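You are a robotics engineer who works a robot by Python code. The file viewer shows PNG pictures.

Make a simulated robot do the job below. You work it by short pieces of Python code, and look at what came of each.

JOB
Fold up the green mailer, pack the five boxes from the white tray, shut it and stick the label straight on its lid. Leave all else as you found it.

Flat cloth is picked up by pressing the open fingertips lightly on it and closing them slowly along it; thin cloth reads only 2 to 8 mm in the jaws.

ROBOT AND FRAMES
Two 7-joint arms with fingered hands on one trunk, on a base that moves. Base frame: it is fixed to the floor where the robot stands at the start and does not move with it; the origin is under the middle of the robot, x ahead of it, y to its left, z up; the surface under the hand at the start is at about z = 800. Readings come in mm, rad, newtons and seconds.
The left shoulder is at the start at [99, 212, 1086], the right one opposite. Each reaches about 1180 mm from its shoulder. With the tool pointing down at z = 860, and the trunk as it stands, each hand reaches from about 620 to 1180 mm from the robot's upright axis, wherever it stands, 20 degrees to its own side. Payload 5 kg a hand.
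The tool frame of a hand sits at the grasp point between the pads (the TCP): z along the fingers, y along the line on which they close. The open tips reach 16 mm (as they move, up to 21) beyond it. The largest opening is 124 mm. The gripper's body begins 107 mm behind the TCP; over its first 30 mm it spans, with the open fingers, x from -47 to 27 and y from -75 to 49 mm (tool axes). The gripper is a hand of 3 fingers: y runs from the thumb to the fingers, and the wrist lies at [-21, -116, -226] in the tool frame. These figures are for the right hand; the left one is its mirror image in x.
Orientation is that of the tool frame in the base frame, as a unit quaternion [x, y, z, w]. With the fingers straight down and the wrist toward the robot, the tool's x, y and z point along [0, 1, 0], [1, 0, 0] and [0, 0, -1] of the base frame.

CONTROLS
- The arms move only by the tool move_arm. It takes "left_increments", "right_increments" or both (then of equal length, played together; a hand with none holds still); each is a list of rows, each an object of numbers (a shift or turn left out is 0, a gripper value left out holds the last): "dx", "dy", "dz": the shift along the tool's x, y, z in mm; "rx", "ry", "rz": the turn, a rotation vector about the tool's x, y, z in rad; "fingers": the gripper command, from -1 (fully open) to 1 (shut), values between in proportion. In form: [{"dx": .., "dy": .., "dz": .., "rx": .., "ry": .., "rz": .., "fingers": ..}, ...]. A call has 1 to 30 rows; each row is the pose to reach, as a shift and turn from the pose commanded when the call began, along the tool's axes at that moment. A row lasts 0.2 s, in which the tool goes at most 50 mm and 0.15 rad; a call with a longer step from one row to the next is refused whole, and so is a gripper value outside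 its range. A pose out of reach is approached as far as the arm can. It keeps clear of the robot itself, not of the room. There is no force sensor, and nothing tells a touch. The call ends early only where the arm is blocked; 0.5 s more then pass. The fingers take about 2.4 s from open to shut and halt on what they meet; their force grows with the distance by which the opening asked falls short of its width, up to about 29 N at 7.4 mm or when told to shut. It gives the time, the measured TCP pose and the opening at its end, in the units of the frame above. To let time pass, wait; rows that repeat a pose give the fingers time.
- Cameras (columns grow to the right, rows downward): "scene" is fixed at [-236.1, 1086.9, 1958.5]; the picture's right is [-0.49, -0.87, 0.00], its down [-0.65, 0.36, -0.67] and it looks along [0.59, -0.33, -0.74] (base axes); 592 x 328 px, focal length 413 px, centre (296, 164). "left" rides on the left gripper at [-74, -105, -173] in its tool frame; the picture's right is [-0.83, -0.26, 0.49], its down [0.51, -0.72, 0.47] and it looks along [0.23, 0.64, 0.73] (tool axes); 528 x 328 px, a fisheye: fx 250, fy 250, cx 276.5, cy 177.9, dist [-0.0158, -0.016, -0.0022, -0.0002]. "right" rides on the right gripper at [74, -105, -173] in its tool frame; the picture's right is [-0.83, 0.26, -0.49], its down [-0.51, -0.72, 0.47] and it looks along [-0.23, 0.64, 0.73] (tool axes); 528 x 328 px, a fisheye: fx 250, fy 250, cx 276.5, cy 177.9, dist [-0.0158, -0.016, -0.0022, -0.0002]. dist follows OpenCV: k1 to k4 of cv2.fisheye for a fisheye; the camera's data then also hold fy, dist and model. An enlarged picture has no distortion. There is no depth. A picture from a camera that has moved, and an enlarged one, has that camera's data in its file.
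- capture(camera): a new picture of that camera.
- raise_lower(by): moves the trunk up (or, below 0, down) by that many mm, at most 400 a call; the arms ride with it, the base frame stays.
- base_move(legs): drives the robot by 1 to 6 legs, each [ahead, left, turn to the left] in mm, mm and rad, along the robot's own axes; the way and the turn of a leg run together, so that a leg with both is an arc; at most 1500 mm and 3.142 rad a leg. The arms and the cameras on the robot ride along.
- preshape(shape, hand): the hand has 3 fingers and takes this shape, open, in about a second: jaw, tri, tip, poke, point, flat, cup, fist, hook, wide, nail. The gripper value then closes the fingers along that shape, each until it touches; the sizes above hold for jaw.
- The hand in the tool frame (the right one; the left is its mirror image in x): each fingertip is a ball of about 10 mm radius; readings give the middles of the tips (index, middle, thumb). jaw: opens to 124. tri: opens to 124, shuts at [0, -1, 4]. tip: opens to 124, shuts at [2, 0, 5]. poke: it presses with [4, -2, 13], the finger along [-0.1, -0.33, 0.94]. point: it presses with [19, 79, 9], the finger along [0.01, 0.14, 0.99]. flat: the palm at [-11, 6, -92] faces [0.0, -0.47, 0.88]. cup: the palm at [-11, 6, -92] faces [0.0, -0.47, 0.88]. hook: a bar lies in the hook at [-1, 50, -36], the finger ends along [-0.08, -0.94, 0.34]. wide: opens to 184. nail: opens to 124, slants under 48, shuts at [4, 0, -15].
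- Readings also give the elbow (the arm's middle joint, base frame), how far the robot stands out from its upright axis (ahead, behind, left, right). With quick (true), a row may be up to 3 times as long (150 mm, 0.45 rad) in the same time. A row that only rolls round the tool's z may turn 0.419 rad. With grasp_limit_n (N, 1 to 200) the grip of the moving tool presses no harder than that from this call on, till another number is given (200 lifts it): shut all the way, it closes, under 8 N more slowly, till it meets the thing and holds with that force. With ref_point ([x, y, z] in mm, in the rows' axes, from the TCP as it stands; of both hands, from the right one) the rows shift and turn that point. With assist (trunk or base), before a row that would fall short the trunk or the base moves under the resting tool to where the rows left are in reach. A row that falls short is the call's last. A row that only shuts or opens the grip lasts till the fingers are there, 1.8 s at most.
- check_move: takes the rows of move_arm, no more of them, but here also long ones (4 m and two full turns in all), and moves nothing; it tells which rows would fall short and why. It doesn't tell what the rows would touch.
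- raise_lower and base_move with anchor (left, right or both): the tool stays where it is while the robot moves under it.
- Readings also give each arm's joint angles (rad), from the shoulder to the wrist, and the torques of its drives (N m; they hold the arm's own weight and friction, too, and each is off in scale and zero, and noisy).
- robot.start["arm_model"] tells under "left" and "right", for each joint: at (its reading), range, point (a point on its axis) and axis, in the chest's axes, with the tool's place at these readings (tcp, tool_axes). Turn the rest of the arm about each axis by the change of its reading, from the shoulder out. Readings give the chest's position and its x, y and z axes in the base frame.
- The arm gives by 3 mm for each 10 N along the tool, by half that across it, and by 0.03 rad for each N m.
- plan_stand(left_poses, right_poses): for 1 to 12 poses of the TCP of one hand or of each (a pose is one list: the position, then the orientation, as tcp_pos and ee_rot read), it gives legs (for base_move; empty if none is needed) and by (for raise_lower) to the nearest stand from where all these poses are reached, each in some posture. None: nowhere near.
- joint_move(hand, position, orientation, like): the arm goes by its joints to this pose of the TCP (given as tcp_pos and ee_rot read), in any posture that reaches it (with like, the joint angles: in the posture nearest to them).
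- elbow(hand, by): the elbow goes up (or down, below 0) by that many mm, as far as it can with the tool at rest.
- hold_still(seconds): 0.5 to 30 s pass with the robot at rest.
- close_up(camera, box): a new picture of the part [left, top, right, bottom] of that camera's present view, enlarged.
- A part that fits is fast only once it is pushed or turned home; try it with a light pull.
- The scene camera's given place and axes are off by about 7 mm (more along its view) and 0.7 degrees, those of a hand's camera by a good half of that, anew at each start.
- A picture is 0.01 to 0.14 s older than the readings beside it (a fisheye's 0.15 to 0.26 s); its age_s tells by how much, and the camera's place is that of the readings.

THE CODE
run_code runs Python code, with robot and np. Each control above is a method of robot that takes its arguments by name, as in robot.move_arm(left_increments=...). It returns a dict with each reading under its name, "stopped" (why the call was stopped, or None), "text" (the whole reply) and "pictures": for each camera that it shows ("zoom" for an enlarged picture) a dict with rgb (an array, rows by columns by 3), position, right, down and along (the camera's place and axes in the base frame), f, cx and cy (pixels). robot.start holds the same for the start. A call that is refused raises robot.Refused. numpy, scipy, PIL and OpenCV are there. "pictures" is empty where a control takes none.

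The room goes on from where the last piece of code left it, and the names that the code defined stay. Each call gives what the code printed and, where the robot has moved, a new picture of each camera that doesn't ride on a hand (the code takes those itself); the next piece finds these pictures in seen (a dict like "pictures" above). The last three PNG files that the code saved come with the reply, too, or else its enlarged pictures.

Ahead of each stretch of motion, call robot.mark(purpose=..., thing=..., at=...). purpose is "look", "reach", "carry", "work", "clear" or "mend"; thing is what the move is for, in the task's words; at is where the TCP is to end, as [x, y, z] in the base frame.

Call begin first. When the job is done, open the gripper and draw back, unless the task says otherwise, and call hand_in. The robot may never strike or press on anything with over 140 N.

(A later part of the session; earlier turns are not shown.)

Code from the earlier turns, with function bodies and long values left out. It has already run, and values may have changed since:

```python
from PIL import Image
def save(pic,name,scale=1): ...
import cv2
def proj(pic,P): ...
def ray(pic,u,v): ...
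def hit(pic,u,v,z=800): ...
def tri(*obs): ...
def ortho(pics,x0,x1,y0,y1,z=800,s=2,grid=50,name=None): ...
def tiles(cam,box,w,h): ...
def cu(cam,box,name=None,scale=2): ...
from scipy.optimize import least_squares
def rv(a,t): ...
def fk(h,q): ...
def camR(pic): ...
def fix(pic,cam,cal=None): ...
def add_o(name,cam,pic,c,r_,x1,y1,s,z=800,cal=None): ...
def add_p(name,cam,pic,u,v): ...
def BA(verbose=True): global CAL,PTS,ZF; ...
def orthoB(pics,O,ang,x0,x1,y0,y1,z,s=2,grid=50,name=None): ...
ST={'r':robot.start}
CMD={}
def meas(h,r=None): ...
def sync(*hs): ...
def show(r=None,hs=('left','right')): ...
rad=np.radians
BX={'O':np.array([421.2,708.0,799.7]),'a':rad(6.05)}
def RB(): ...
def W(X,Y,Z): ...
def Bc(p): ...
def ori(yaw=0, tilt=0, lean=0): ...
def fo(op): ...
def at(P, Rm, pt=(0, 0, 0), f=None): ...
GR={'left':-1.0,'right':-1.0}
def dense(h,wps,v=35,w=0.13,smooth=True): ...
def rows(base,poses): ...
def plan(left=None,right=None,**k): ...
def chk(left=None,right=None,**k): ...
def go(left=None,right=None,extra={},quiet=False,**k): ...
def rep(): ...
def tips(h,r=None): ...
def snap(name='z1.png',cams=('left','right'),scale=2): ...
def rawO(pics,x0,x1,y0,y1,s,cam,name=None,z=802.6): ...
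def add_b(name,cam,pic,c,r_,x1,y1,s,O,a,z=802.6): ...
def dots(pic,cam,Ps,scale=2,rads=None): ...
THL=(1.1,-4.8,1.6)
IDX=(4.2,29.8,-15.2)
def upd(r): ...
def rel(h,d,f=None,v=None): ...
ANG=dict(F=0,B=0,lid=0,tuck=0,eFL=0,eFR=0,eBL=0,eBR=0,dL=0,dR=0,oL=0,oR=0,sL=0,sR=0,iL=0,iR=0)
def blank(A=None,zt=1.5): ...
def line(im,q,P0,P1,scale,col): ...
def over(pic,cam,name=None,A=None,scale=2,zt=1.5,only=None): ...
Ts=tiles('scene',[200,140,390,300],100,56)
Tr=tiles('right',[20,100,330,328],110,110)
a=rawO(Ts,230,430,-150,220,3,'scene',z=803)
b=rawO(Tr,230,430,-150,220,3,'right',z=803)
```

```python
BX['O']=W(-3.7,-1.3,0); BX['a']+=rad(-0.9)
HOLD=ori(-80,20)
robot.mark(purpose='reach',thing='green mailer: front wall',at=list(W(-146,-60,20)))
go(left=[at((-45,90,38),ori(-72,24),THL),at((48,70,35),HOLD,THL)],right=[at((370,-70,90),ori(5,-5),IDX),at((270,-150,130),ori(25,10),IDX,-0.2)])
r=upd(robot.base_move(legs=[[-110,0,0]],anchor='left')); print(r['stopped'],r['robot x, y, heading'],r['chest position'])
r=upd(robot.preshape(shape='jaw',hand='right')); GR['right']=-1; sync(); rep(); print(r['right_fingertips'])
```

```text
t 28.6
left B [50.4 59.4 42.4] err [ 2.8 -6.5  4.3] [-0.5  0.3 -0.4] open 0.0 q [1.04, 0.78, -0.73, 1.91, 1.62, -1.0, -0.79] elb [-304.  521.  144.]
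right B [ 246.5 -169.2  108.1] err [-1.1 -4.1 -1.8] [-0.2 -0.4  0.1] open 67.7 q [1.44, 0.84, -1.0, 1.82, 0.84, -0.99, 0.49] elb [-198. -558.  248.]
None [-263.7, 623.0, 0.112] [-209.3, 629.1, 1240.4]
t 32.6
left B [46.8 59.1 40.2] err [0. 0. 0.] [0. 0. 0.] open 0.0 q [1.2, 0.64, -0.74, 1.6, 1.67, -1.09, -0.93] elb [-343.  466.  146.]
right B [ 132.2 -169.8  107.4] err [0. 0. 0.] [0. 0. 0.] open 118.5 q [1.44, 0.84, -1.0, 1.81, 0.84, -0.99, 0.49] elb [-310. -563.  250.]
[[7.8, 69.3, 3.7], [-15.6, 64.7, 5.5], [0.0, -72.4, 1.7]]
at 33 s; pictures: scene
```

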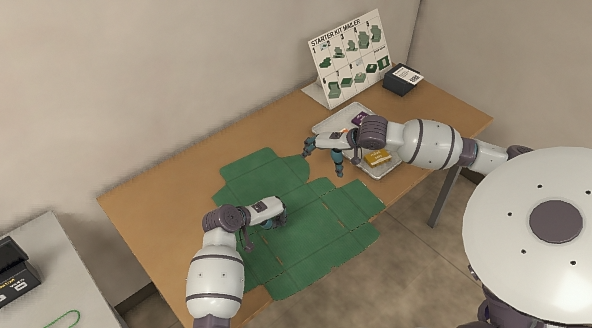

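```python
for inc in [dict(dx=0.0),dict(dx=1000.0),dict(dy=1000.0),dict(dz=-1000.0)]:
    r=robot.check_move(left_increments=[inc]); print(r)
p,M=meas('left'); print([p+M@np.array(t) for t in ST['r']['left_fingertips']]); print(1000*M.T)
```

```text
{'stopped': None, 'text': 'every row is in reach\nleft fingertips at the last pose, as now bent (base frame): [[453.0, 760.0, 839.0], [473.0, 770.0, 840.0], [458.0, 773.0, 838.0]]', 'every row is in reach': '', 'left fingertips at the last pose, as now bent (base frame)': [[453.0, 760.0, 839.0], [473.0, 770.0, 840.0], [458.0, 773.0, 838.0]], 'pictures': {}}
{'stopped': None, 'text': 'left hand would fall short: row 1 (row 1: the arm is stretched; short by 756.0 mm and 0.0 rad; no clear posture reaches the last pose from here; with assist the robot looks for a place from which the rows are in reach)\nleft fingertips at the last pose, as now bent (base frame): [[1419.0, 1019.0, 839.0], [1439.0, 1029.0, 839.0], [1424.0, 1032.0, 838.0]]', 'left hand would fall short': 'row 1 (row 1: the arm is stretched; short by 756.0 mm and 0.0 rad; no clear posture reaches the last pose from here; with assist the robot looks for a place from which the rows are in reach)', 'left fingertips at the last pose, as now bent (base frame)': [[1419.0, 1019.0, 839.0], [1439.0, 1029.0, 839.0], [1424.0, 1032.0, 838.0]], 'pictures': {}}
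{'stopped': None, 'text': 'left hand would fall short: row 1 (row 1: the arm would meet the other arm; short by 552.0 mm and 0.0 rad; no clear posture reaches the last pose from here; it does with the base 318.0 mm ahead and -318.0 to the left; with assist the robot looks for a place from which the rows are in reach)\nleft fingertips at the last pose, as now bent (base frame): [[697.0, -148.0, 1182.0], [717.0, -138.0, 1182.0], [702.0, -135.0, 1181.0]]', 'left hand would fall short': 'row 1 (row 1: the arm would meet the other arm; short by 552.0 mm and 0.0 rad; no clear posture reaches the last pose from here; it does with the base 318.0 mm ahead and -318.0 to the left; with assist the robot looks for a place from which the rows are in reach)', 'left fingertips at the last pose, as now bent (base frame)': [[697.0, -148.0, 1182.0], [717.0, -138.0, 1182.0], [702.0, -135.0, 1181.0]], 'pictures': {}}
{'stopped': None, 'text': 'left hand would fall short: row 1 (row 1: joint 5, 6 at its end (1 is at the shoulder); short by 136.0 mm and 0.0 rad; no clear posture reaches the last pose from here; it does with the base 212.0 mm ahead and 212.0 to the left; with assist the robot looks for a place from which the rows are in reach)\nleft fingertips at the last pose, as now bent (base frame): [[365.0, 1090.0, 1779.0], [385.0, 1100.0, 1779.0], [370.0, 1104.0, 1778.0]]', 'left hand would fall short': 'row 1 (row 1: joint 5, 6 at its end (1 is at the shoulder); short by 136.0 mm and 0.0 rad; no clear posture reaches the last pose from here; it does with the base 212.0 mm ahead and 212.0 to the left; with assist the robot looks for a place from which the rows are in reach)', 'left fingertips at the last pose, as now bent (base frame)': [[365.0, 1090.0, 1779.0], [385.0, 1100.0, 1779.0], [370.0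, 1104.0, 1778.0]], 'pictures': {}}
[array([452.1, 759.9, 838.1]), array([472.5, 770.7, 837.9]), array([457.2, 773.5, 836.9])]
[[ 966.1  258.     0.9]
 [ 242.2 -908.   341.9]
 [  89.  -330.2 -939.7]]
at 33 s; pictures: scene
```

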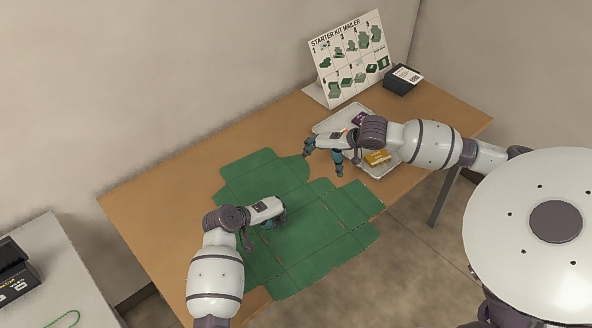

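```python
def getcmd(h):
    key=h+' fingertips at the last pose, as now bent (base frame)'
    g=lambda inc:np.array(robot.check_move(**{h+'_increments':[inc]})[key]).mean(0)
    p0=g(dict(dx=0.0)); x=g(dict(dx=2000.))-p0; y=g(dict(dy=2000.))-p0; x/=np.linalg.norm(x); y/=np.linalg.norm(y)
    U,_,Vt=np.linalg.svd(np.array([x,y,np.cross(x,y)]).T); M=U@Vt
    return p0-M@np.array(ST['r'][h+'_fingertips']).mean(0),M
def sync(*hs):
    for h in hs or ('left','right'): CMD[h]=getcmd(h)
_rep=rep
def rep():
    old=dict(CMD); sync()
    d={h:RB().T@(CMD[h][0]-old[h][0]) for h in CMD}; _rep(); print('drift',d)
import time; t0=time.time(); rep(); print(time.time()-t0)
def thumb(op): return (0,-(op/2+10.5),3.5)
def fw(th,rho=62,off=11.5,Y=-60):
    t=rad(th); return (-84.5-rho*np.cos(t)-off*np.sin(t),Y,1.5+rho*np.sin(t)-off*np.cos(t))
TH=thumb(60)
appr=[at((-60,-190,70),ori(35,35),TH,fo(60)),at((-185,-130,25),ori(42,62),TH),at((-190,-95,-20),ori(42,75),TH),at((-148,-60,-20),ori(40,75),TH)+(18,)]
arc=[at(fw(th),ori(np.interp(th,[0,125],[40,15]),np.interp(th,[0,125],[75,12])),TH)+(14,) for th in range(0,121,15)]
chk(right=appr+arc);
```

```text
Traceback (most recent call last):
  File "code26", line 12, in rep
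    old=dict(CMD); sync()
                   ~~~~^^
  File "code26", line 9, in sync
    for h in hs or ('left','right'): CMD[h]=getcmd(h)
                                            ~~~~~~^^^
  File "code26", line 5, in getcmd
    p0=g(dict(dx=0.0)); x=g(dict(dx=2000.))-p0; y=g(dict(dy=2000.))-p0; x/=np.linalg.norm(x); y/=np.linalg.norm(y)
                          ~^^^^^^^^^^^^^^^^
  File "code26", line 4, in <lambda>
    g=lambda inc:np.array(robot.check_move(**{h+'_increments':[inc]})[key]).mean(0)
                          ~~~~~~~~~~~~~~~~^^^^^^^^^^^^^^^^^^^^^^^^^^^
Refused: 2000.0 is not a number from -1500 to 1500
at 33 s; pictures: scene
```

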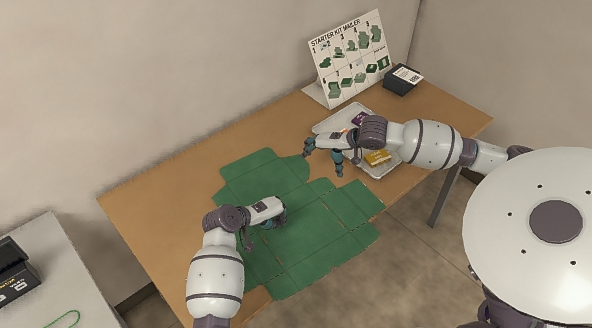

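```python
def getcmd(h):
    key=h+' fingertips at the last pose, as now bent (base frame)'
    g=lambda inc:np.array(robot.check_move(**{h+'_increments':[inc]})[key]).mean(0)
    p0=g(dict(dx=0.0)); x=g(dict(dx=700.))-p0; y=g(dict(dy=700.))-p0; x/=np.linalg.norm(x); y/=np.linalg.norm(y)
    U,_,Vt=np.linalg.svd(np.array([x,y,np.cross(x,y)]).T); M=U@Vt
    return p0-M@np.array(ST['r'][h+'_fingertips']).mean(0),M
import time; t0=time.time(); rep(); print(time.time()-t0)
def thumb(op): return (0,-(op/2+10.5),3.5)
def fw(th,rho=62,off=11.5,Y=-60):
    t=rad(th); return (-84.5-rho*np.cos(t)-off*np.sin(t),Y,1.5+rho*np.sin(t)-off*np.cos(t))
TH=thumb(60)
appr=[at((-60,-190,70),ori(35,35),TH,fo(60)),at((-185,-130,25),ori(42,62),TH),at((-190,-95,-20),ori(42,75),TH),at((-148,-60,-20),ori(40,75),TH)+(18,)]
arc=[at(fw(th),ori(np.interp(th,[0,125],[40,15]),np.interp(th,[0,125],[75,12])),TH)+(14,) for th in range(0,121,15)]
chk(right=appr+arc);
```

```text
t 32.6
left B [46.8 59.1 40.2] err [-0.7  0.4 -1.4] [ 0.  -0.1 -0.1] open 0.0 q [1.2, 0.64, -0.74, 1.6, 1.67, -1.09, -0.93] elb [-343.  466.  146.]
right B [ 132.2 -169.8  107.4] err [-1.   0.3 -1.3] [ 0.  -0.  -0.2] open 118.5 q [1.44, 0.84, -1.0, 1.81, 0.84, -0.99, 0.49] elb [-310. -563.  250.]
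drift {'left': array([ 0.7, -0.4,  1.4]), 'right': array([ 1. , -0.3,  1.3])}
2.9249167442321777
26 rows: every row is in reach
right fingertips at the last pose, as now bent (base frame): [[455.0, 687.0, 888.0], [459.0, 663.0, 886.0], [329.0, 630.0, 854.0]]
at 33 s; pictures: scene
```

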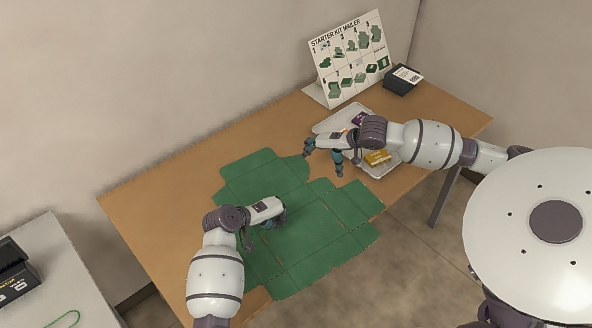

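```python
robot.mark(purpose='reach',thing='green mailer: front wall',at=list(appr[-1][0]))
go(left=[at((48,70,10),HOLD,THL)],right=appr)
print(tips('left'),tips('right'))
P=snap('a1.png')
```

```text
t 36.3
left B [46.6 65.5 20.5] err [-1.6 -0.1  7.3] [-0.1  0.   0.2] open 0.0 q [1.17, 0.64, -0.74, 1.58, 1.67, -1.08, -0.97] elb [-349.  464.  143.]
right B [-142.3  -53.8   21.3] err [1.  2.4 1.4] [0.1 0.  0.1] open 60.0 q [0.14, 0.39, -0.27, 2.03, -0.34, 0.46, 0.65] elb [-726. -401.    0.]
drift {'left': array([ 0.5, -0.3,  0.1]), 'right': array([-0.7, -0.7, -0.1])}
[[41.  56.1 18.4]
 [62.2 65.1 18.1]
 [47.2 69.2 17.2]] [[-136.4  -37.7   58.1]
 [-120.6  -56.2   57.6]
 [-147.1  -57.6  -19.5]]
at 36 s; pictures: scene, a1.png
```

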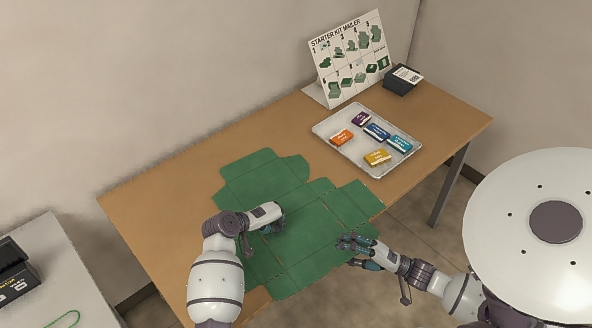

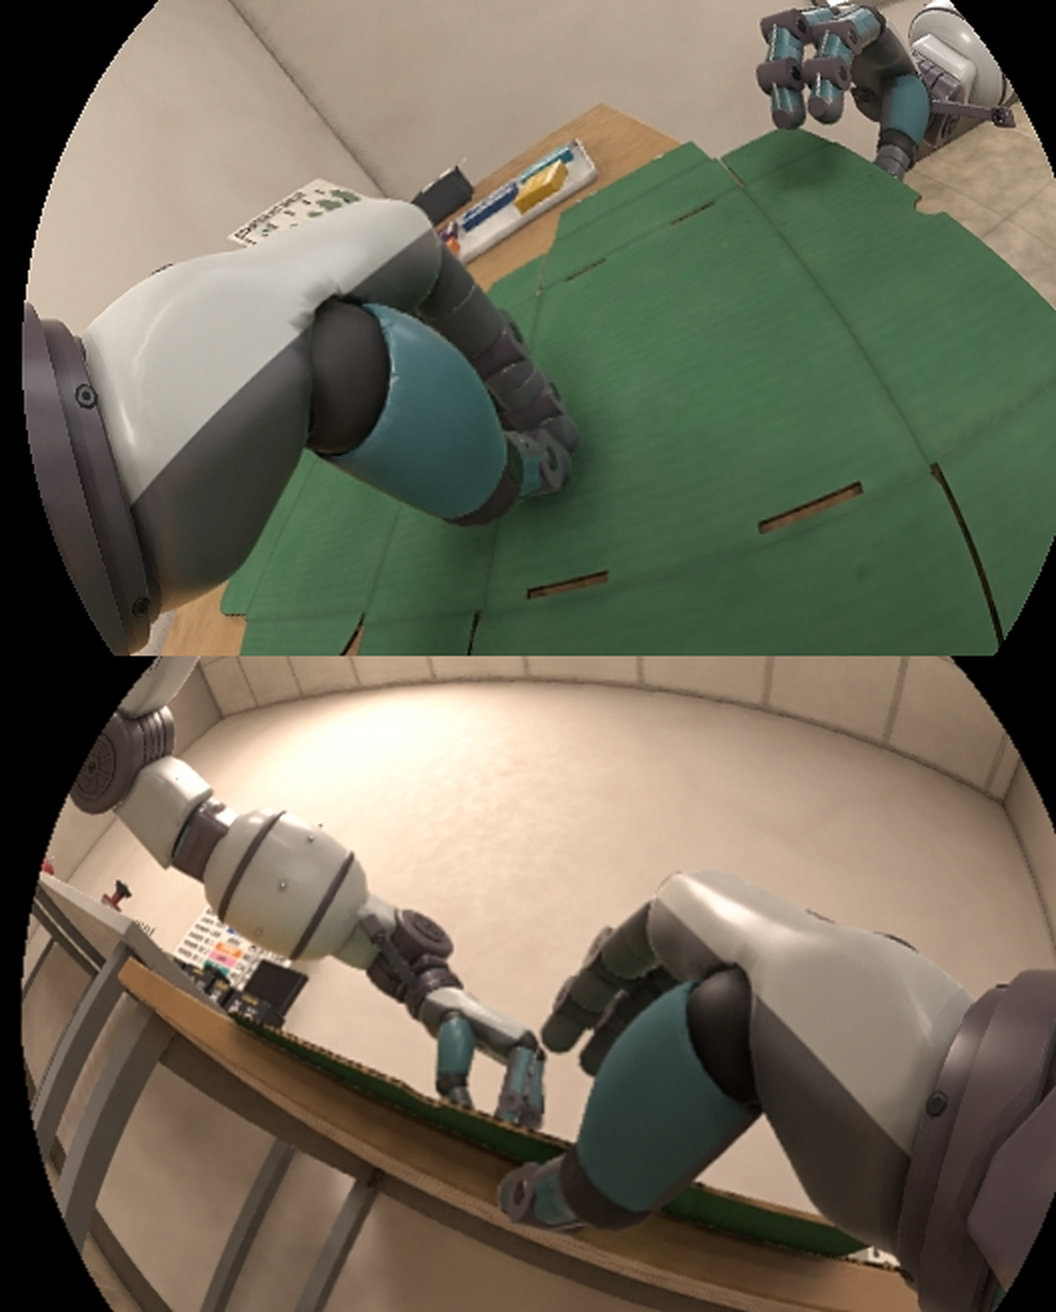

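```python
robot.mark(purpose='work',thing='green mailer: front wall',at=list(arc[-1][0]))
go(right=arc)
print(tips('right'))
P=snap('a1.png'); over(cu('scene',[230,160,400,300]),'scene','a2.png',A=dict(F=120));
```

```text
t 39.3
left B [47.2 66.3 19.3] err [-1.   0.9  6.1] [-0.1 -0.4  0.2] open 0.0 q [1.17, 0.64, -0.74, 1.58, 1.67, -1.08, -0.97] elb [-349.  464.  143.]
right B [-26.5 -50.6  75.9] err [ 0.3 -1.9  1.4] [-0.2  0.1  0.1] open 55.9 q [0.91, 0.51, -0.66, 2.23, 0.21, -1.42, 0.63] elb [-404. -438.   52.]
drift {'left': array([ 0. , -0.3, -0.1]), 'right': array([-0.2,  0.8, -0. ])}
[[  9.  -31.4  80.9]
 [ 15.4 -54.8  80.7]
 [-59.1 -60.6  63.6]]
at 39 s; pictures: scene, a1.png, a2.png
```

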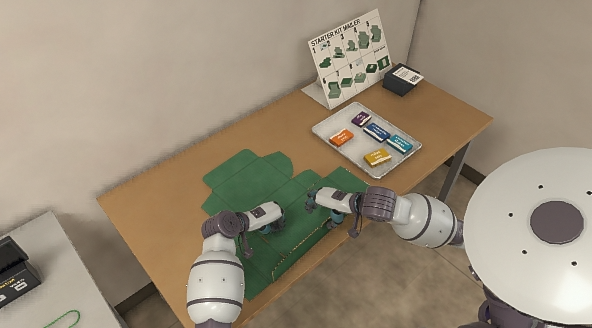

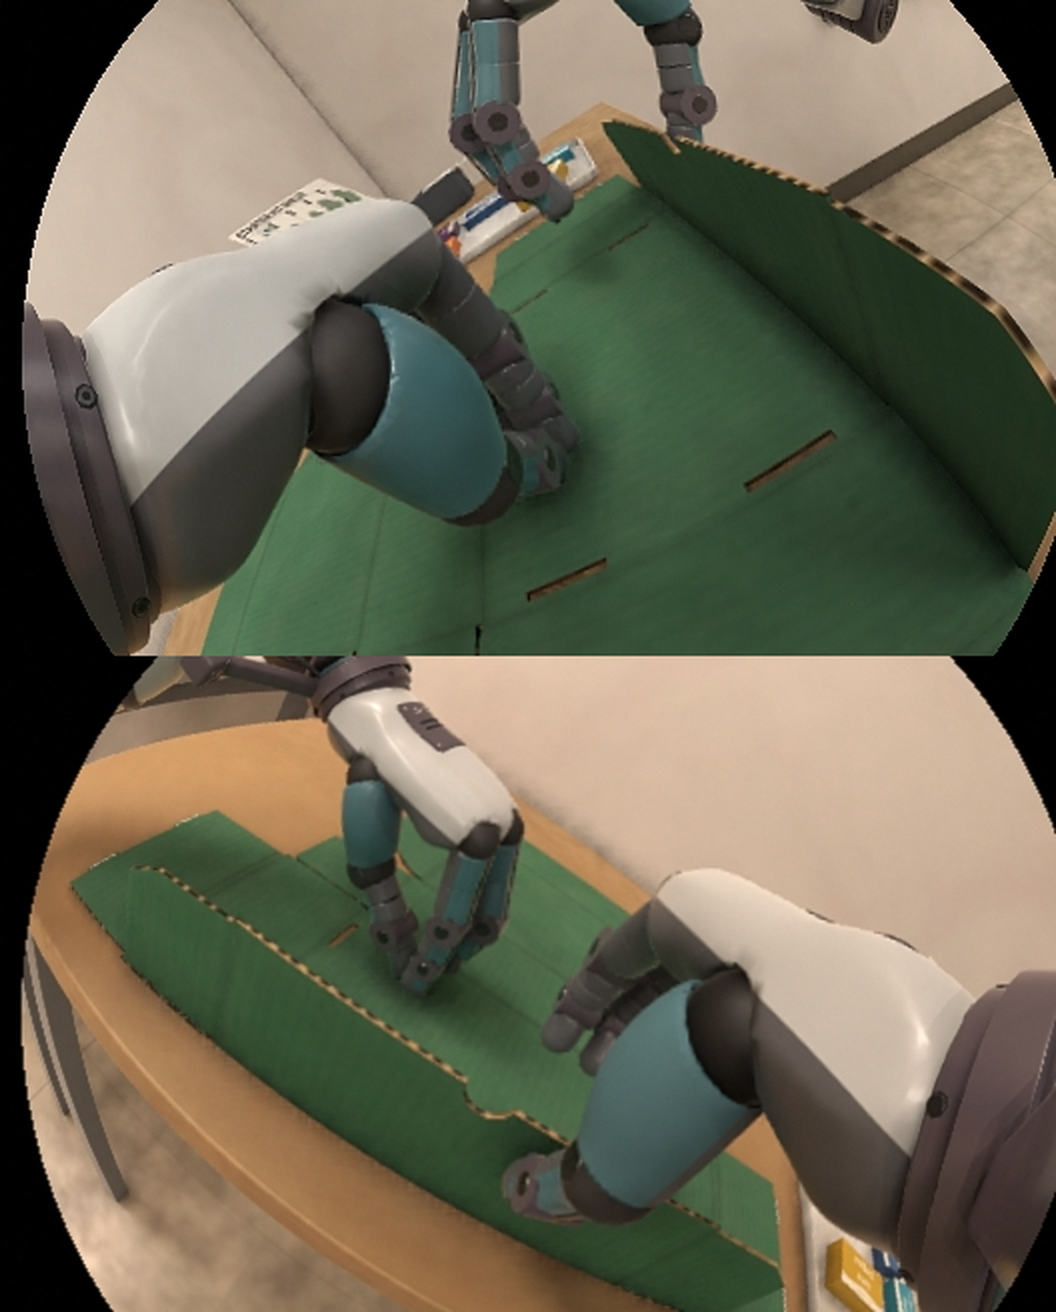

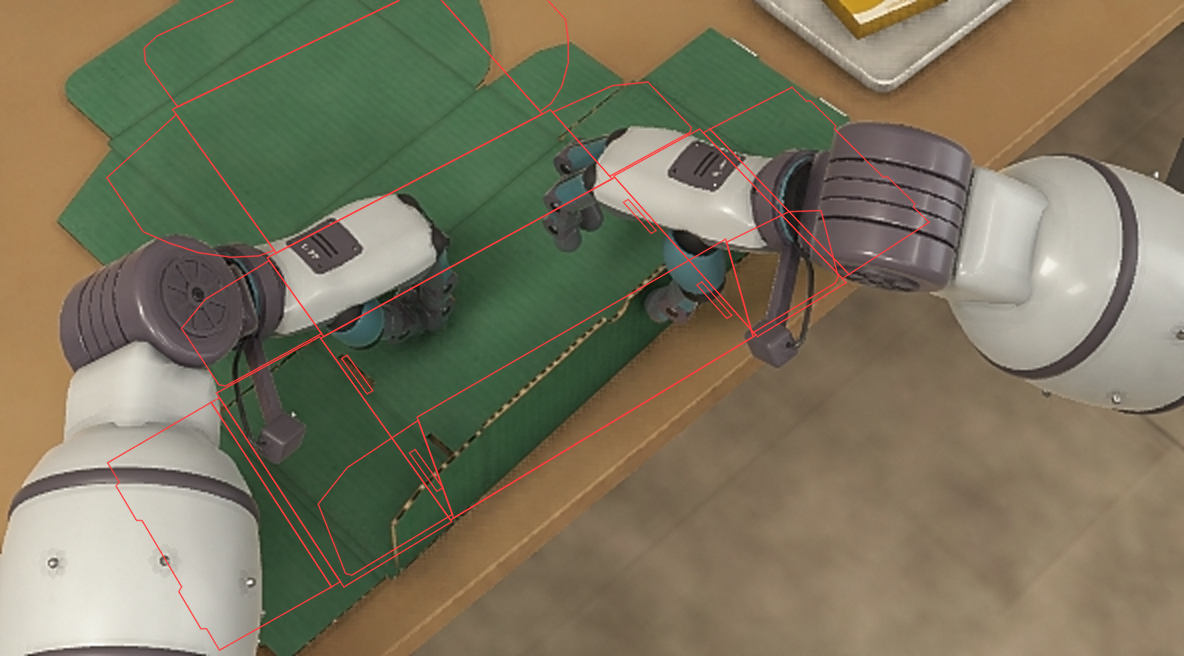

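```python
def frames(A=None):
    A={**ANG,**(A or {})}; T={}
    def H(p,ax,a):
        M=np.eye(4); M[:3,:3]=rv(ax,rad(a)); p=np.array([p[0],p[1],1.5]); M[:3,3]=p-M[:3,:3]@p; return M
    T['base']=np.eye(4); T['F']=H((-84.5,0),(0,1,0),A['F']); T['B']=H((84.5,0),(0,-1,0),A['B']); T['lid']=T['B']@H((166,0),(0,-1,0),A['lid']); T['tuck']=T['lid']@H((330.5,0),(0,-1,0),A['tuck'])
    for s,k in ((1,'L'),(-1,'R')):
        ax=(s,0,0); T['eF'+k]=T['F']@H((0,125.5*s),ax,A['eF'+k]); T['eB'+k]=T['B']@H((0,125.5*s),ax,A['eB'+k]); T['d'+k]=T['lid']@H((0,118*s),ax,A['d'+k])
        T['o'+k]=H((0,128*s),ax,A['o'+k]); T['s'+k]=T['o'+k]@H((0,210*s),ax,A['s'+k]); T['i'+k]=T['s'+k]@H((0,216.5*s),ax,A['i'+k])
    return T
def mp(panel,x,y,z=1.5,A=None): return (frames(A)[panel]@np.array([x,y,z,1]))[:3]
def fit(picks,free=(),pose=True,apply=True):
    # picks: (pic,cam,scale,u,v,panel,x,y,z)
    obs=[]
    for pic,cam,s,u,v,pn,x,y,z in picks:
        q=fix(pic,cam); obs.append((q['position'],ray(q,(u+.5)/s-.5,(v+.5)/s-.5),pn,np.array([x,y,z,1.])))
    def f(v):
        T=frames(dict(zip(free,v[3:]))); Rz=rv([0,0,1],BX['a']+rad(v[2])); O_=W(v[0],v[1],0)
        return np.concatenate([np.cross(O_+Rz@(T[pn]@P)[:3]-c,d) for c,d,pn,P in obs]+[v[:3]*(1e-4 if pose else 100),(v[3:]-np.array([ANG[k] for k in free]))*1e-3])
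    s=least_squares(f,np.array([0,0,0]+[ANG[k] for k in free],float)); v=s.x
    print('shift',v[:3],dict(zip(free,v[3:].round(1).tolist())),'res',np.linalg.norm(s.fun[:3*len(obs)].reshape(-1,3),axis=1))
    if apply:
        BX['O']=W(v[0],v[1],0); BX['a']+=rad(v[2]); ANG.update(zip(free,v[3:].tolist())); print('pose',BX['O'],np.degrees(BX['a']))
S=cu('scene',[230,160,400,300]); ANG['F']=85
fit([(P['left'],'left',2,567,580,'base',44.7,122,3),(P['left'],'left',2,790,461,'base',-44.7,122,3),(S,'scene',2,711,29,'iR',79,-296,3),(S,'scene',2,59,220,'dL',298,190,3),(S,'scene',2,394,524,'eFL',-159,180,1.5),(P['right'],'right',2,148,867-656,'eFL',-159,180,1.5)],['F'])
Image.fromarray(np.vstack([over(P['left'],'left'),over(P['right'],'right')])).save('a1.png'); over(S,'scene','a2.png')
print(tips('right'),ST['r']['right_fingertips'],tips('left'),ST['r']['right_joint torques'])
```

```text
shift [22.5 -0.4 10.3] {'F': 87.3} res [ 7.1  7.7  6.9  3.3 17.   0.6]
pose [438.3 708.4 800. ] 15.686365048649682
[[-18.9 -28.1  80.9]
 [-16.8 -52.3  80.7]
 [-91.1 -44.7  63.6]] [[8.6, 39.4, 4.9], [-15.7, 39.0, 5.1], [-0.6, -36.2, 3.4]] [[29.  52.8 17.2]
 [51.5 57.9 17.1]
 [38.2 64.2 17.2]] [29.33, 0.77, 11.18, 8.18, -1.49, 2.23, 0.91]
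at 39 s; pictures: a1.png, a2.png
```

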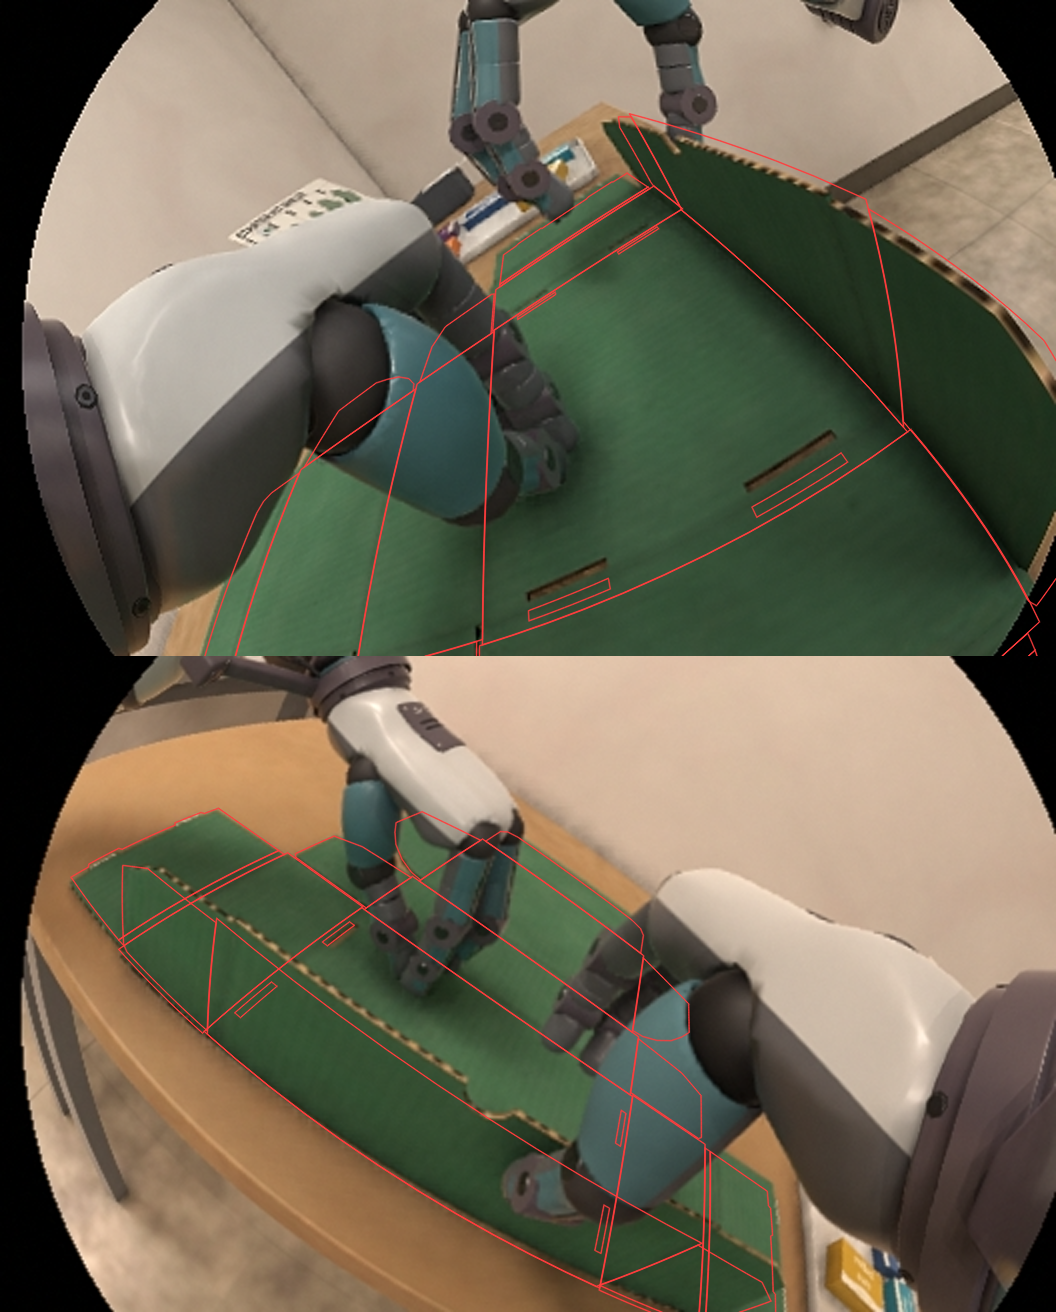

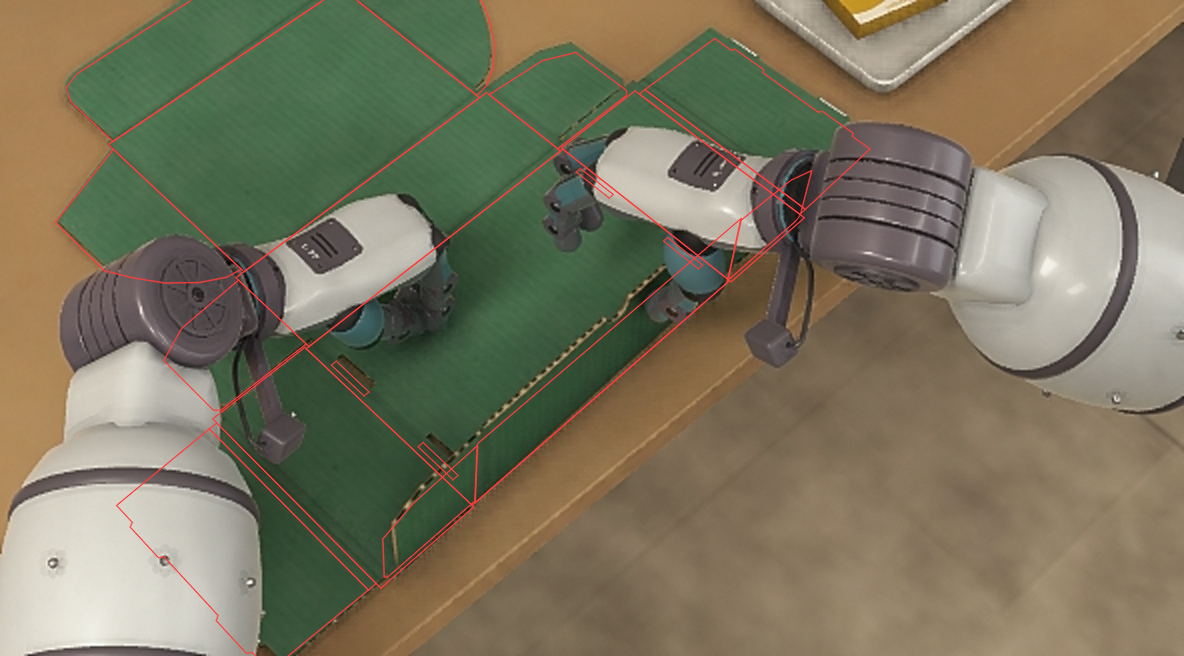

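```python
S1=cu('scene',[215,240,315,310],'a1.png'); S2=cu('scene',[290,155,390,225],'a2.png'); L1=cu('left',[220,10,420,210],'a3.png',1.7)
```

```text
at 39 s; pictures: a1.png, a2.png, a3.png
```

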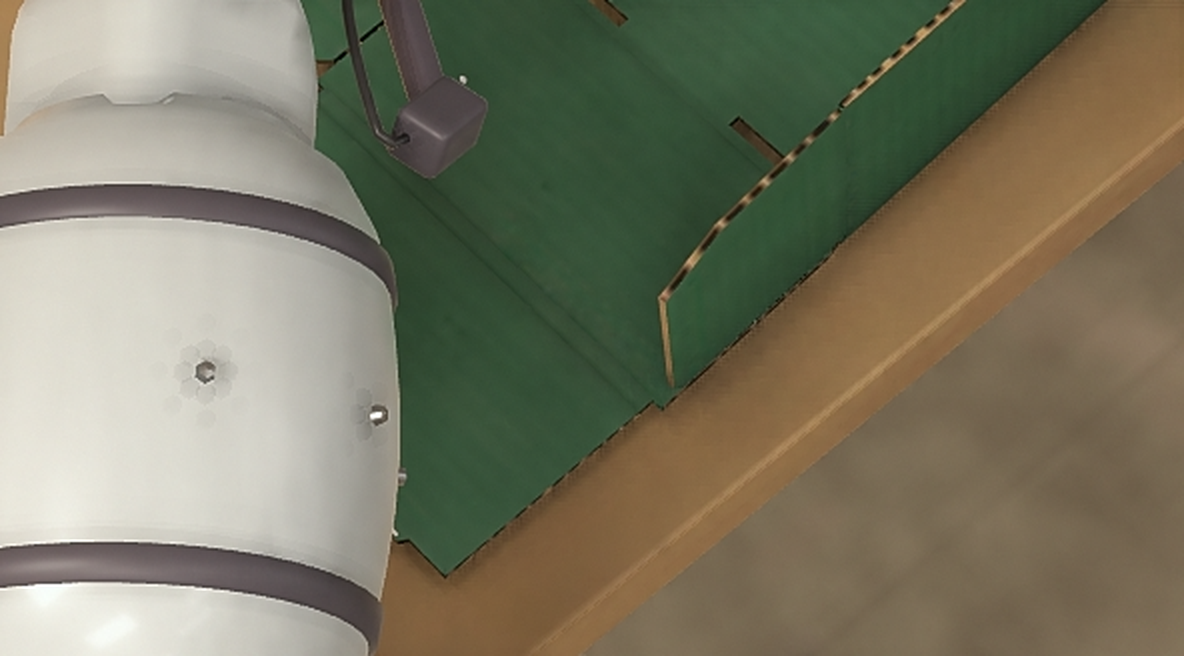

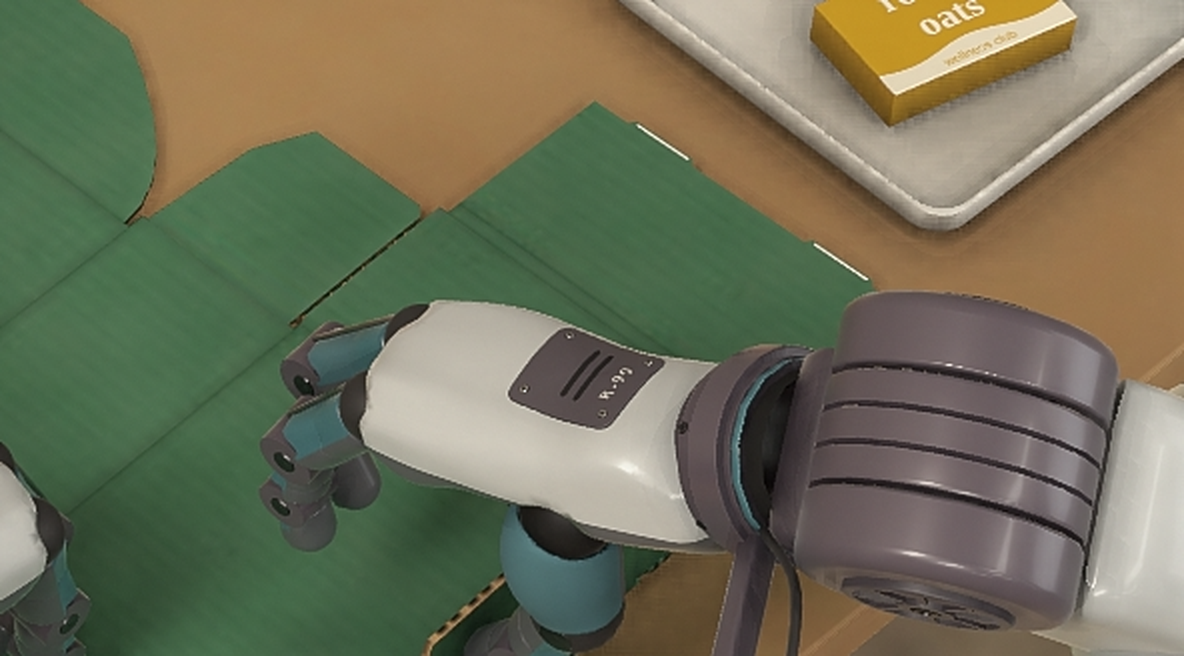

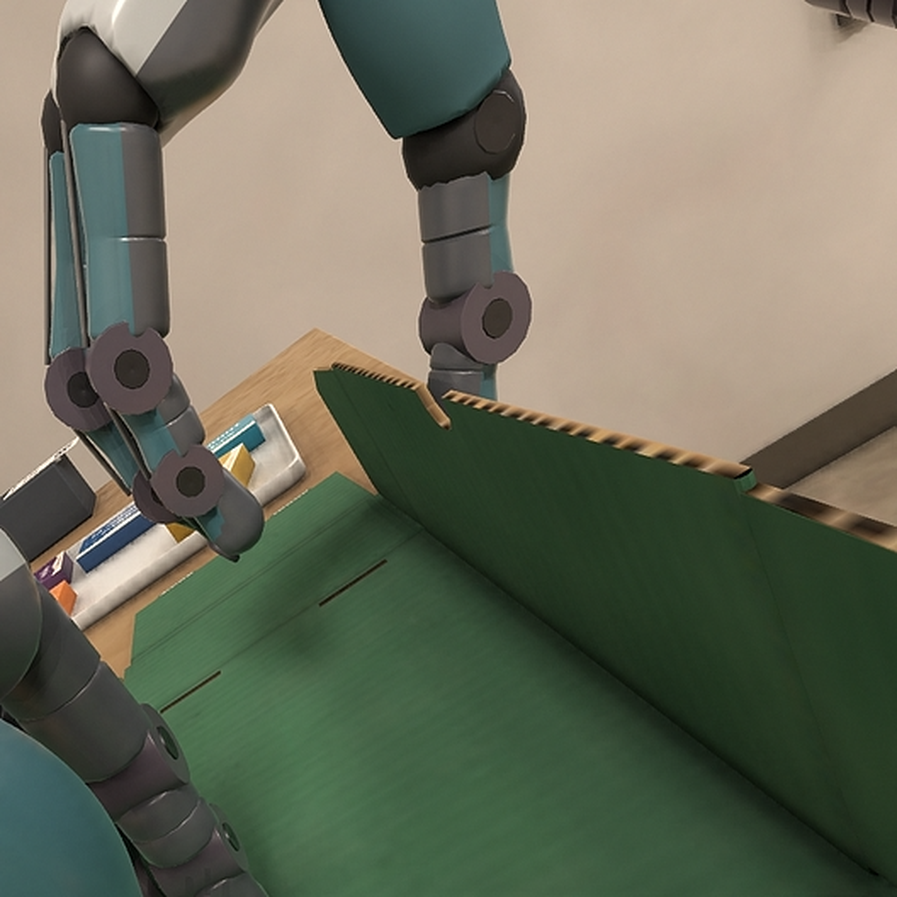

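```python
ANG.update(pz=0,pitch=0,roll=0)
def frames(A=None):
    A={**ANG,**(A or {})}; T={}
    def H(p,ax,a):
        M=np.eye(4); M[:3,:3]=rv(ax,rad(a)); p=np.array([p[0],p[1],HZ]); M[:3,3]=p-M[:3,:3]@p; return M
    B=np.eye(4); B[:3,:3]=rv([0,1,0],rad(A['pitch']))@rv([1,0,0],rad(A['roll'])); B[2,3]=A['pz']
    T['base']=B; T['F']=B@H((-84.5,0),(0,1,0),A['F']); T['B']=B@H((84.5,0),(0,-1,0),A['B']); T['lid']=T['B']@H((166,0),(0,-1,0),A['lid']); T['tuck']=T['lid']@H((330.5,0),(0,-1,0),A['tuck'])
    for s,k in ((1,'L'),(-1,'R')):
        ax=(s,0,0); T['eF'+k]=T['F']@H((0,125.5*s),ax,A['eF'+k]); T['eB'+k]=T['B']@H((0,125.5*s),ax,A['eB'+k]); T['d'+k]=T['lid']@H((0,118*s),ax,A['d'+k])
        T['o'+k]=B@H((0,128*s),ax,A['o'+k]); T['s'+k]=T['o'+k]@H((0,210*s),ax,A['s'+k]); T['i'+k]=T['s'+k]@H((0,216.5*s),ax,A['i'+k])
    return T
HZ=1.5
SH={'base':[(84.5,128),(84.5,-128),(-84.5,-128),(-84.5,128)],'F':[(-84.5,125.5),(-165.5,125.5),(-165.5,-125.5),(-84.5,-125.5)],'B':[(84.5,125.5),(166,125.5),(166,-125.5),(84.5,-125.5)],'lid':[(166,118),(330.5,118),(330.5,-118),(166,-118)],'tuck':[(330.5,113.5),(386,113.5),(400,107.5),(406,93),(406,-93),(400,-107.5),(386,-113.5),(330.5,-113.5)]}
for s,k in ((1,'L'),(-1,'R')):
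    ear=[(87.5,125.5),(87.5,202),(91,205.5),(146.5,205.5),(159,180),(163,125.5)]
    SH['eF'+k]=[(-x,y*s) for x,y in ear]; SH['eB'+k]=[(x,y*s) for x,y in ear]
    SH['d'+k]=[(x,y*s) for x,y in [(169,118),(171,130),(181,147),(198,165),(218,179),(237.5,190),(298,190),(324,118)]]
    SH['o'+k]=[(x,y*s) for x,y in [(86,128),(86,210),(-86,210),(-86,128)]]; SH['s'+k]=[(x,y*s) for x,y in [(81.5,210),(81.5,216.5),(-81.5,216.5),(-81.5,210)]]
    SH['i'+k]=[(x,y*s) for x,y in [(81.5,216.5),(79,296),(62,296),(60,299),(30,299),(28,296),(-28,296),(-30,299),(-60,299),(-62,296),(-79,296),(-81.5,216.5)]]
    for t in (1,-1): SH['slot%s%d'%(k,t)]=[(x*t,y*s) for x,y in [(27.5,119.6),(27.5,124.2),(62,124.2),(62,119.6)]]
def blank(A=None,zt=1.5):
    T=frames(A); return {n:(np.array([[x,y,zt,1] for x,y in p])@T['base' if n.startswith('slot') else n].T)[:,:3] for n,p in SH.items()}
pk=[(P['left'],'left',2,567,580,'base',44.7,122,3),(P['left'],'left',2,790,461,'base',-44.7,122,3),(L1,'left',1.7,353,583,'base',-44.7,-122,3),
(S2,'scene',2,596,101,'iR',79,-296,3),(S2,'scene',2,441,208,'oR',86,-210,3),(S2,'scene',2,295,324,'base',85.5,-126,3),(S1,'scene',2,446,574,'iL',-79,296,3),(S1,'scene',2,662,407,'oL',-86,210,3),(S1,'scene',2,733,121,'base',-27.5,122,3),
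(S,'scene',2,59,220,'dL',298,190,3),(S1,'scene',2,663,298,'eFL',-146.5,205.5,1.5),(S1,'scene',2,718,228,'eFL',-159,180,1.5),(S1,'scene',2,844,103,'F',-165.5,125.5,1.5),(L1,'left',1.7,744,472,'F',-165.5,125.5,1.5),(P['right'],'right',2,148,867-656,'eFL',-159,180,1.5),(P['right'],'right',2,72,886-656,'iL',-79,296,3)]
fit(pk,['F','eFL','pz','pitch','roll','oL','oR','B'])
Image.fromarray(np.vstack([over(P['left'],'left'),over(P['right'],'right')])).save('a1.png'); over(S,'scene','a2.png')
print(tips('right'),tips('left'))
```

```text
shift [ 1.7 -7.1  1.1] {'F': 90.0, 'eFL': -2.1, 'pz': 1.8, 'pitch': 0.5, 'roll': 0.2, 'oL': -1.8, 'oR': 0.5, 'B': 0.2} res [2.  0.5 1.3 0.9 0.3 1.5 2.1 0.4 0.7 0.9 2.3 1.2 1.  2.1 6.  1.2]
pose [441.8 702.  800. ] 16.738473546293374
[[-20.9 -20.6  80.9]
 [-19.3 -44.9  80.7]
 [-93.5 -35.8  63.6]] [[28.4 59.4 17.2]
 [51.  64.1 17.1]
 [37.8 70.6 17.2]]
at 39 s; pictures: a1.png, a2.png
```

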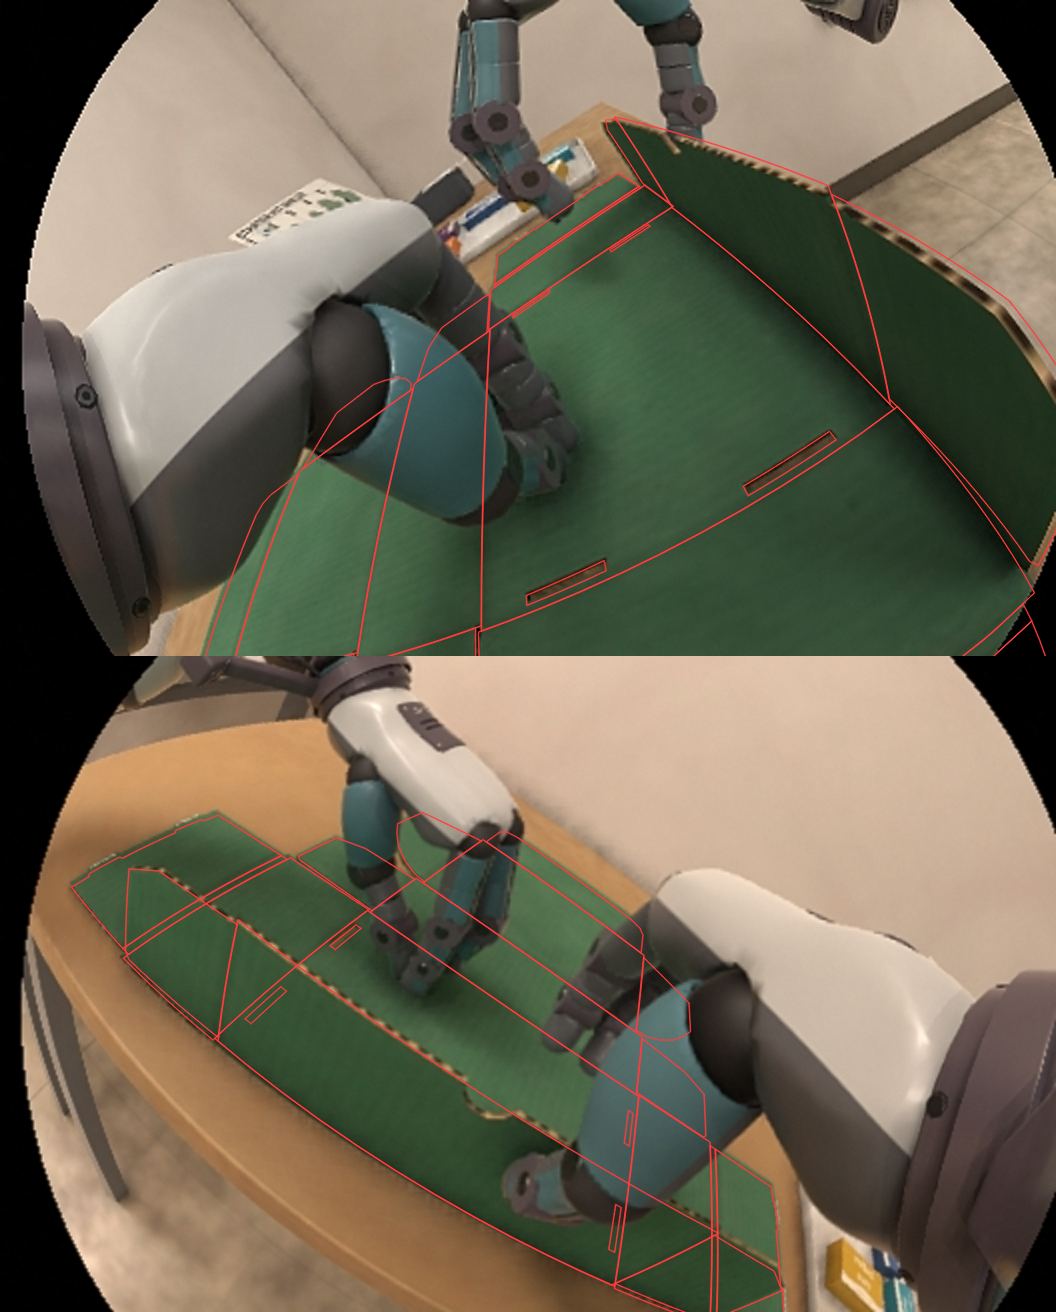

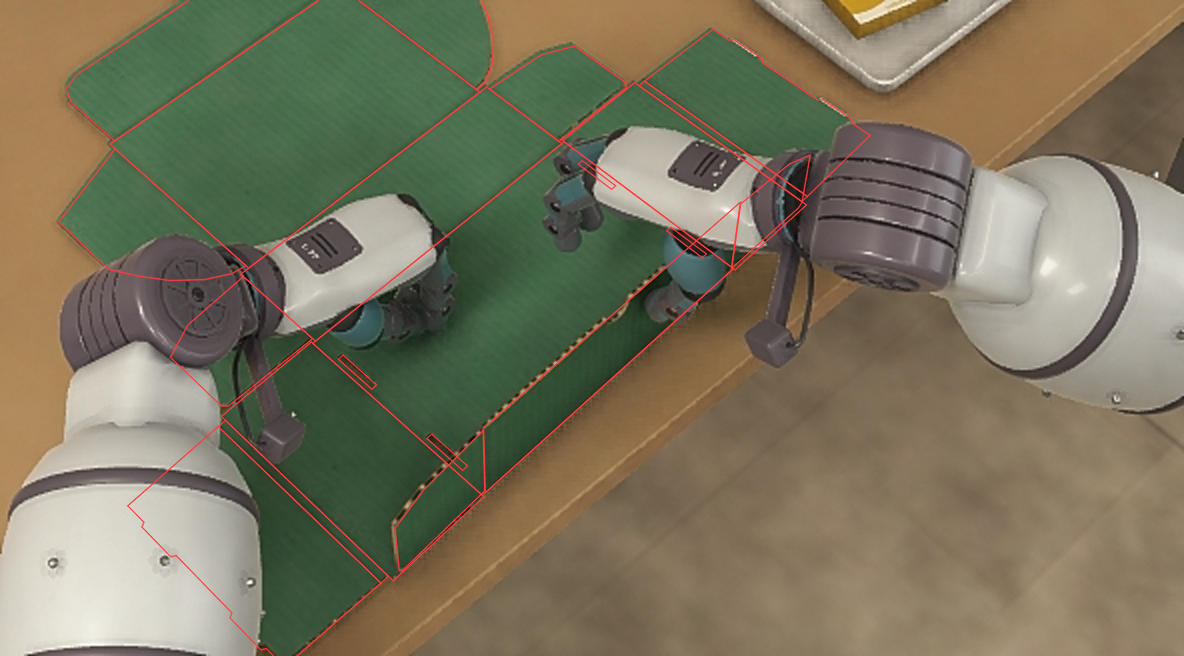

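```python
ANG.update(pz=0,pitch=0,roll=0,oL=0,oR=0,B=0,eFL=0)
t_before=ST['r']['right_joint torques'],ST['r']['left_joint torques']
robot.mark(purpose='work',thing='green mailer: front wall',at=list(rel('right',(-32,0,-4))[0]))
go(right=[rel('right',(-32,0,-4),v=12)])
print(tips('right'),ST['r']['right_fingertips'],t_before,ST['r']['right_joint torques'],ST['r']['left_joint torques'])
P=snap('a1.png'); over(P['left'],'left','a1.png'); S=cu('scene',[230,160,400,300]); over(S,'scene','a2.png');
```

```text
t 40.5
left B [35.9 67.8 19.1] err [-0.6  1.3  5.9] [-0.1 -0.3  0.2] open 0.0 q [1.17, 0.64, -0.74, 1.58, 1.67, -1.08, -0.97] elb [-275.  535.  139.]
right B [-91.2 -32.9  71.5] err [-0.3 -2.1  1.1] [-0.2 -0.1  0. ] open 58.7 q [0.86, 0.54, -0.66, 2.3, 0.18, -1.43, 0.65] elb [-528. -347.   48.]
drift {'left': array([0., 0., 0.]), 'right': array([ 0.5, -0.3, -0. ])}
[[ -52.7  -21.1   76.7]
 [ -51.1  -45.4   76.4]
 [-128.8  -35.    58.2]] [[8.6, 39.4, 4.9], [-15.7, 39.0, 5.1], [0.9, -39.7, 3.4]] ([29.33, 0.77, 11.18, 8.18, -1.49, 2.23, 0.91], [30.85, 8.44, 10.03, 8.61, 0.64, -0.73, -0.2]) [27.04, 3.24, 11.68, 9.73, -1.13, 1.65, 0.81] [31.24, 9.83, 9.78, 8.12, 0.14, -0.52, -0.21]
at 41 s; pictures: scene, a1.png, a2.png
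```

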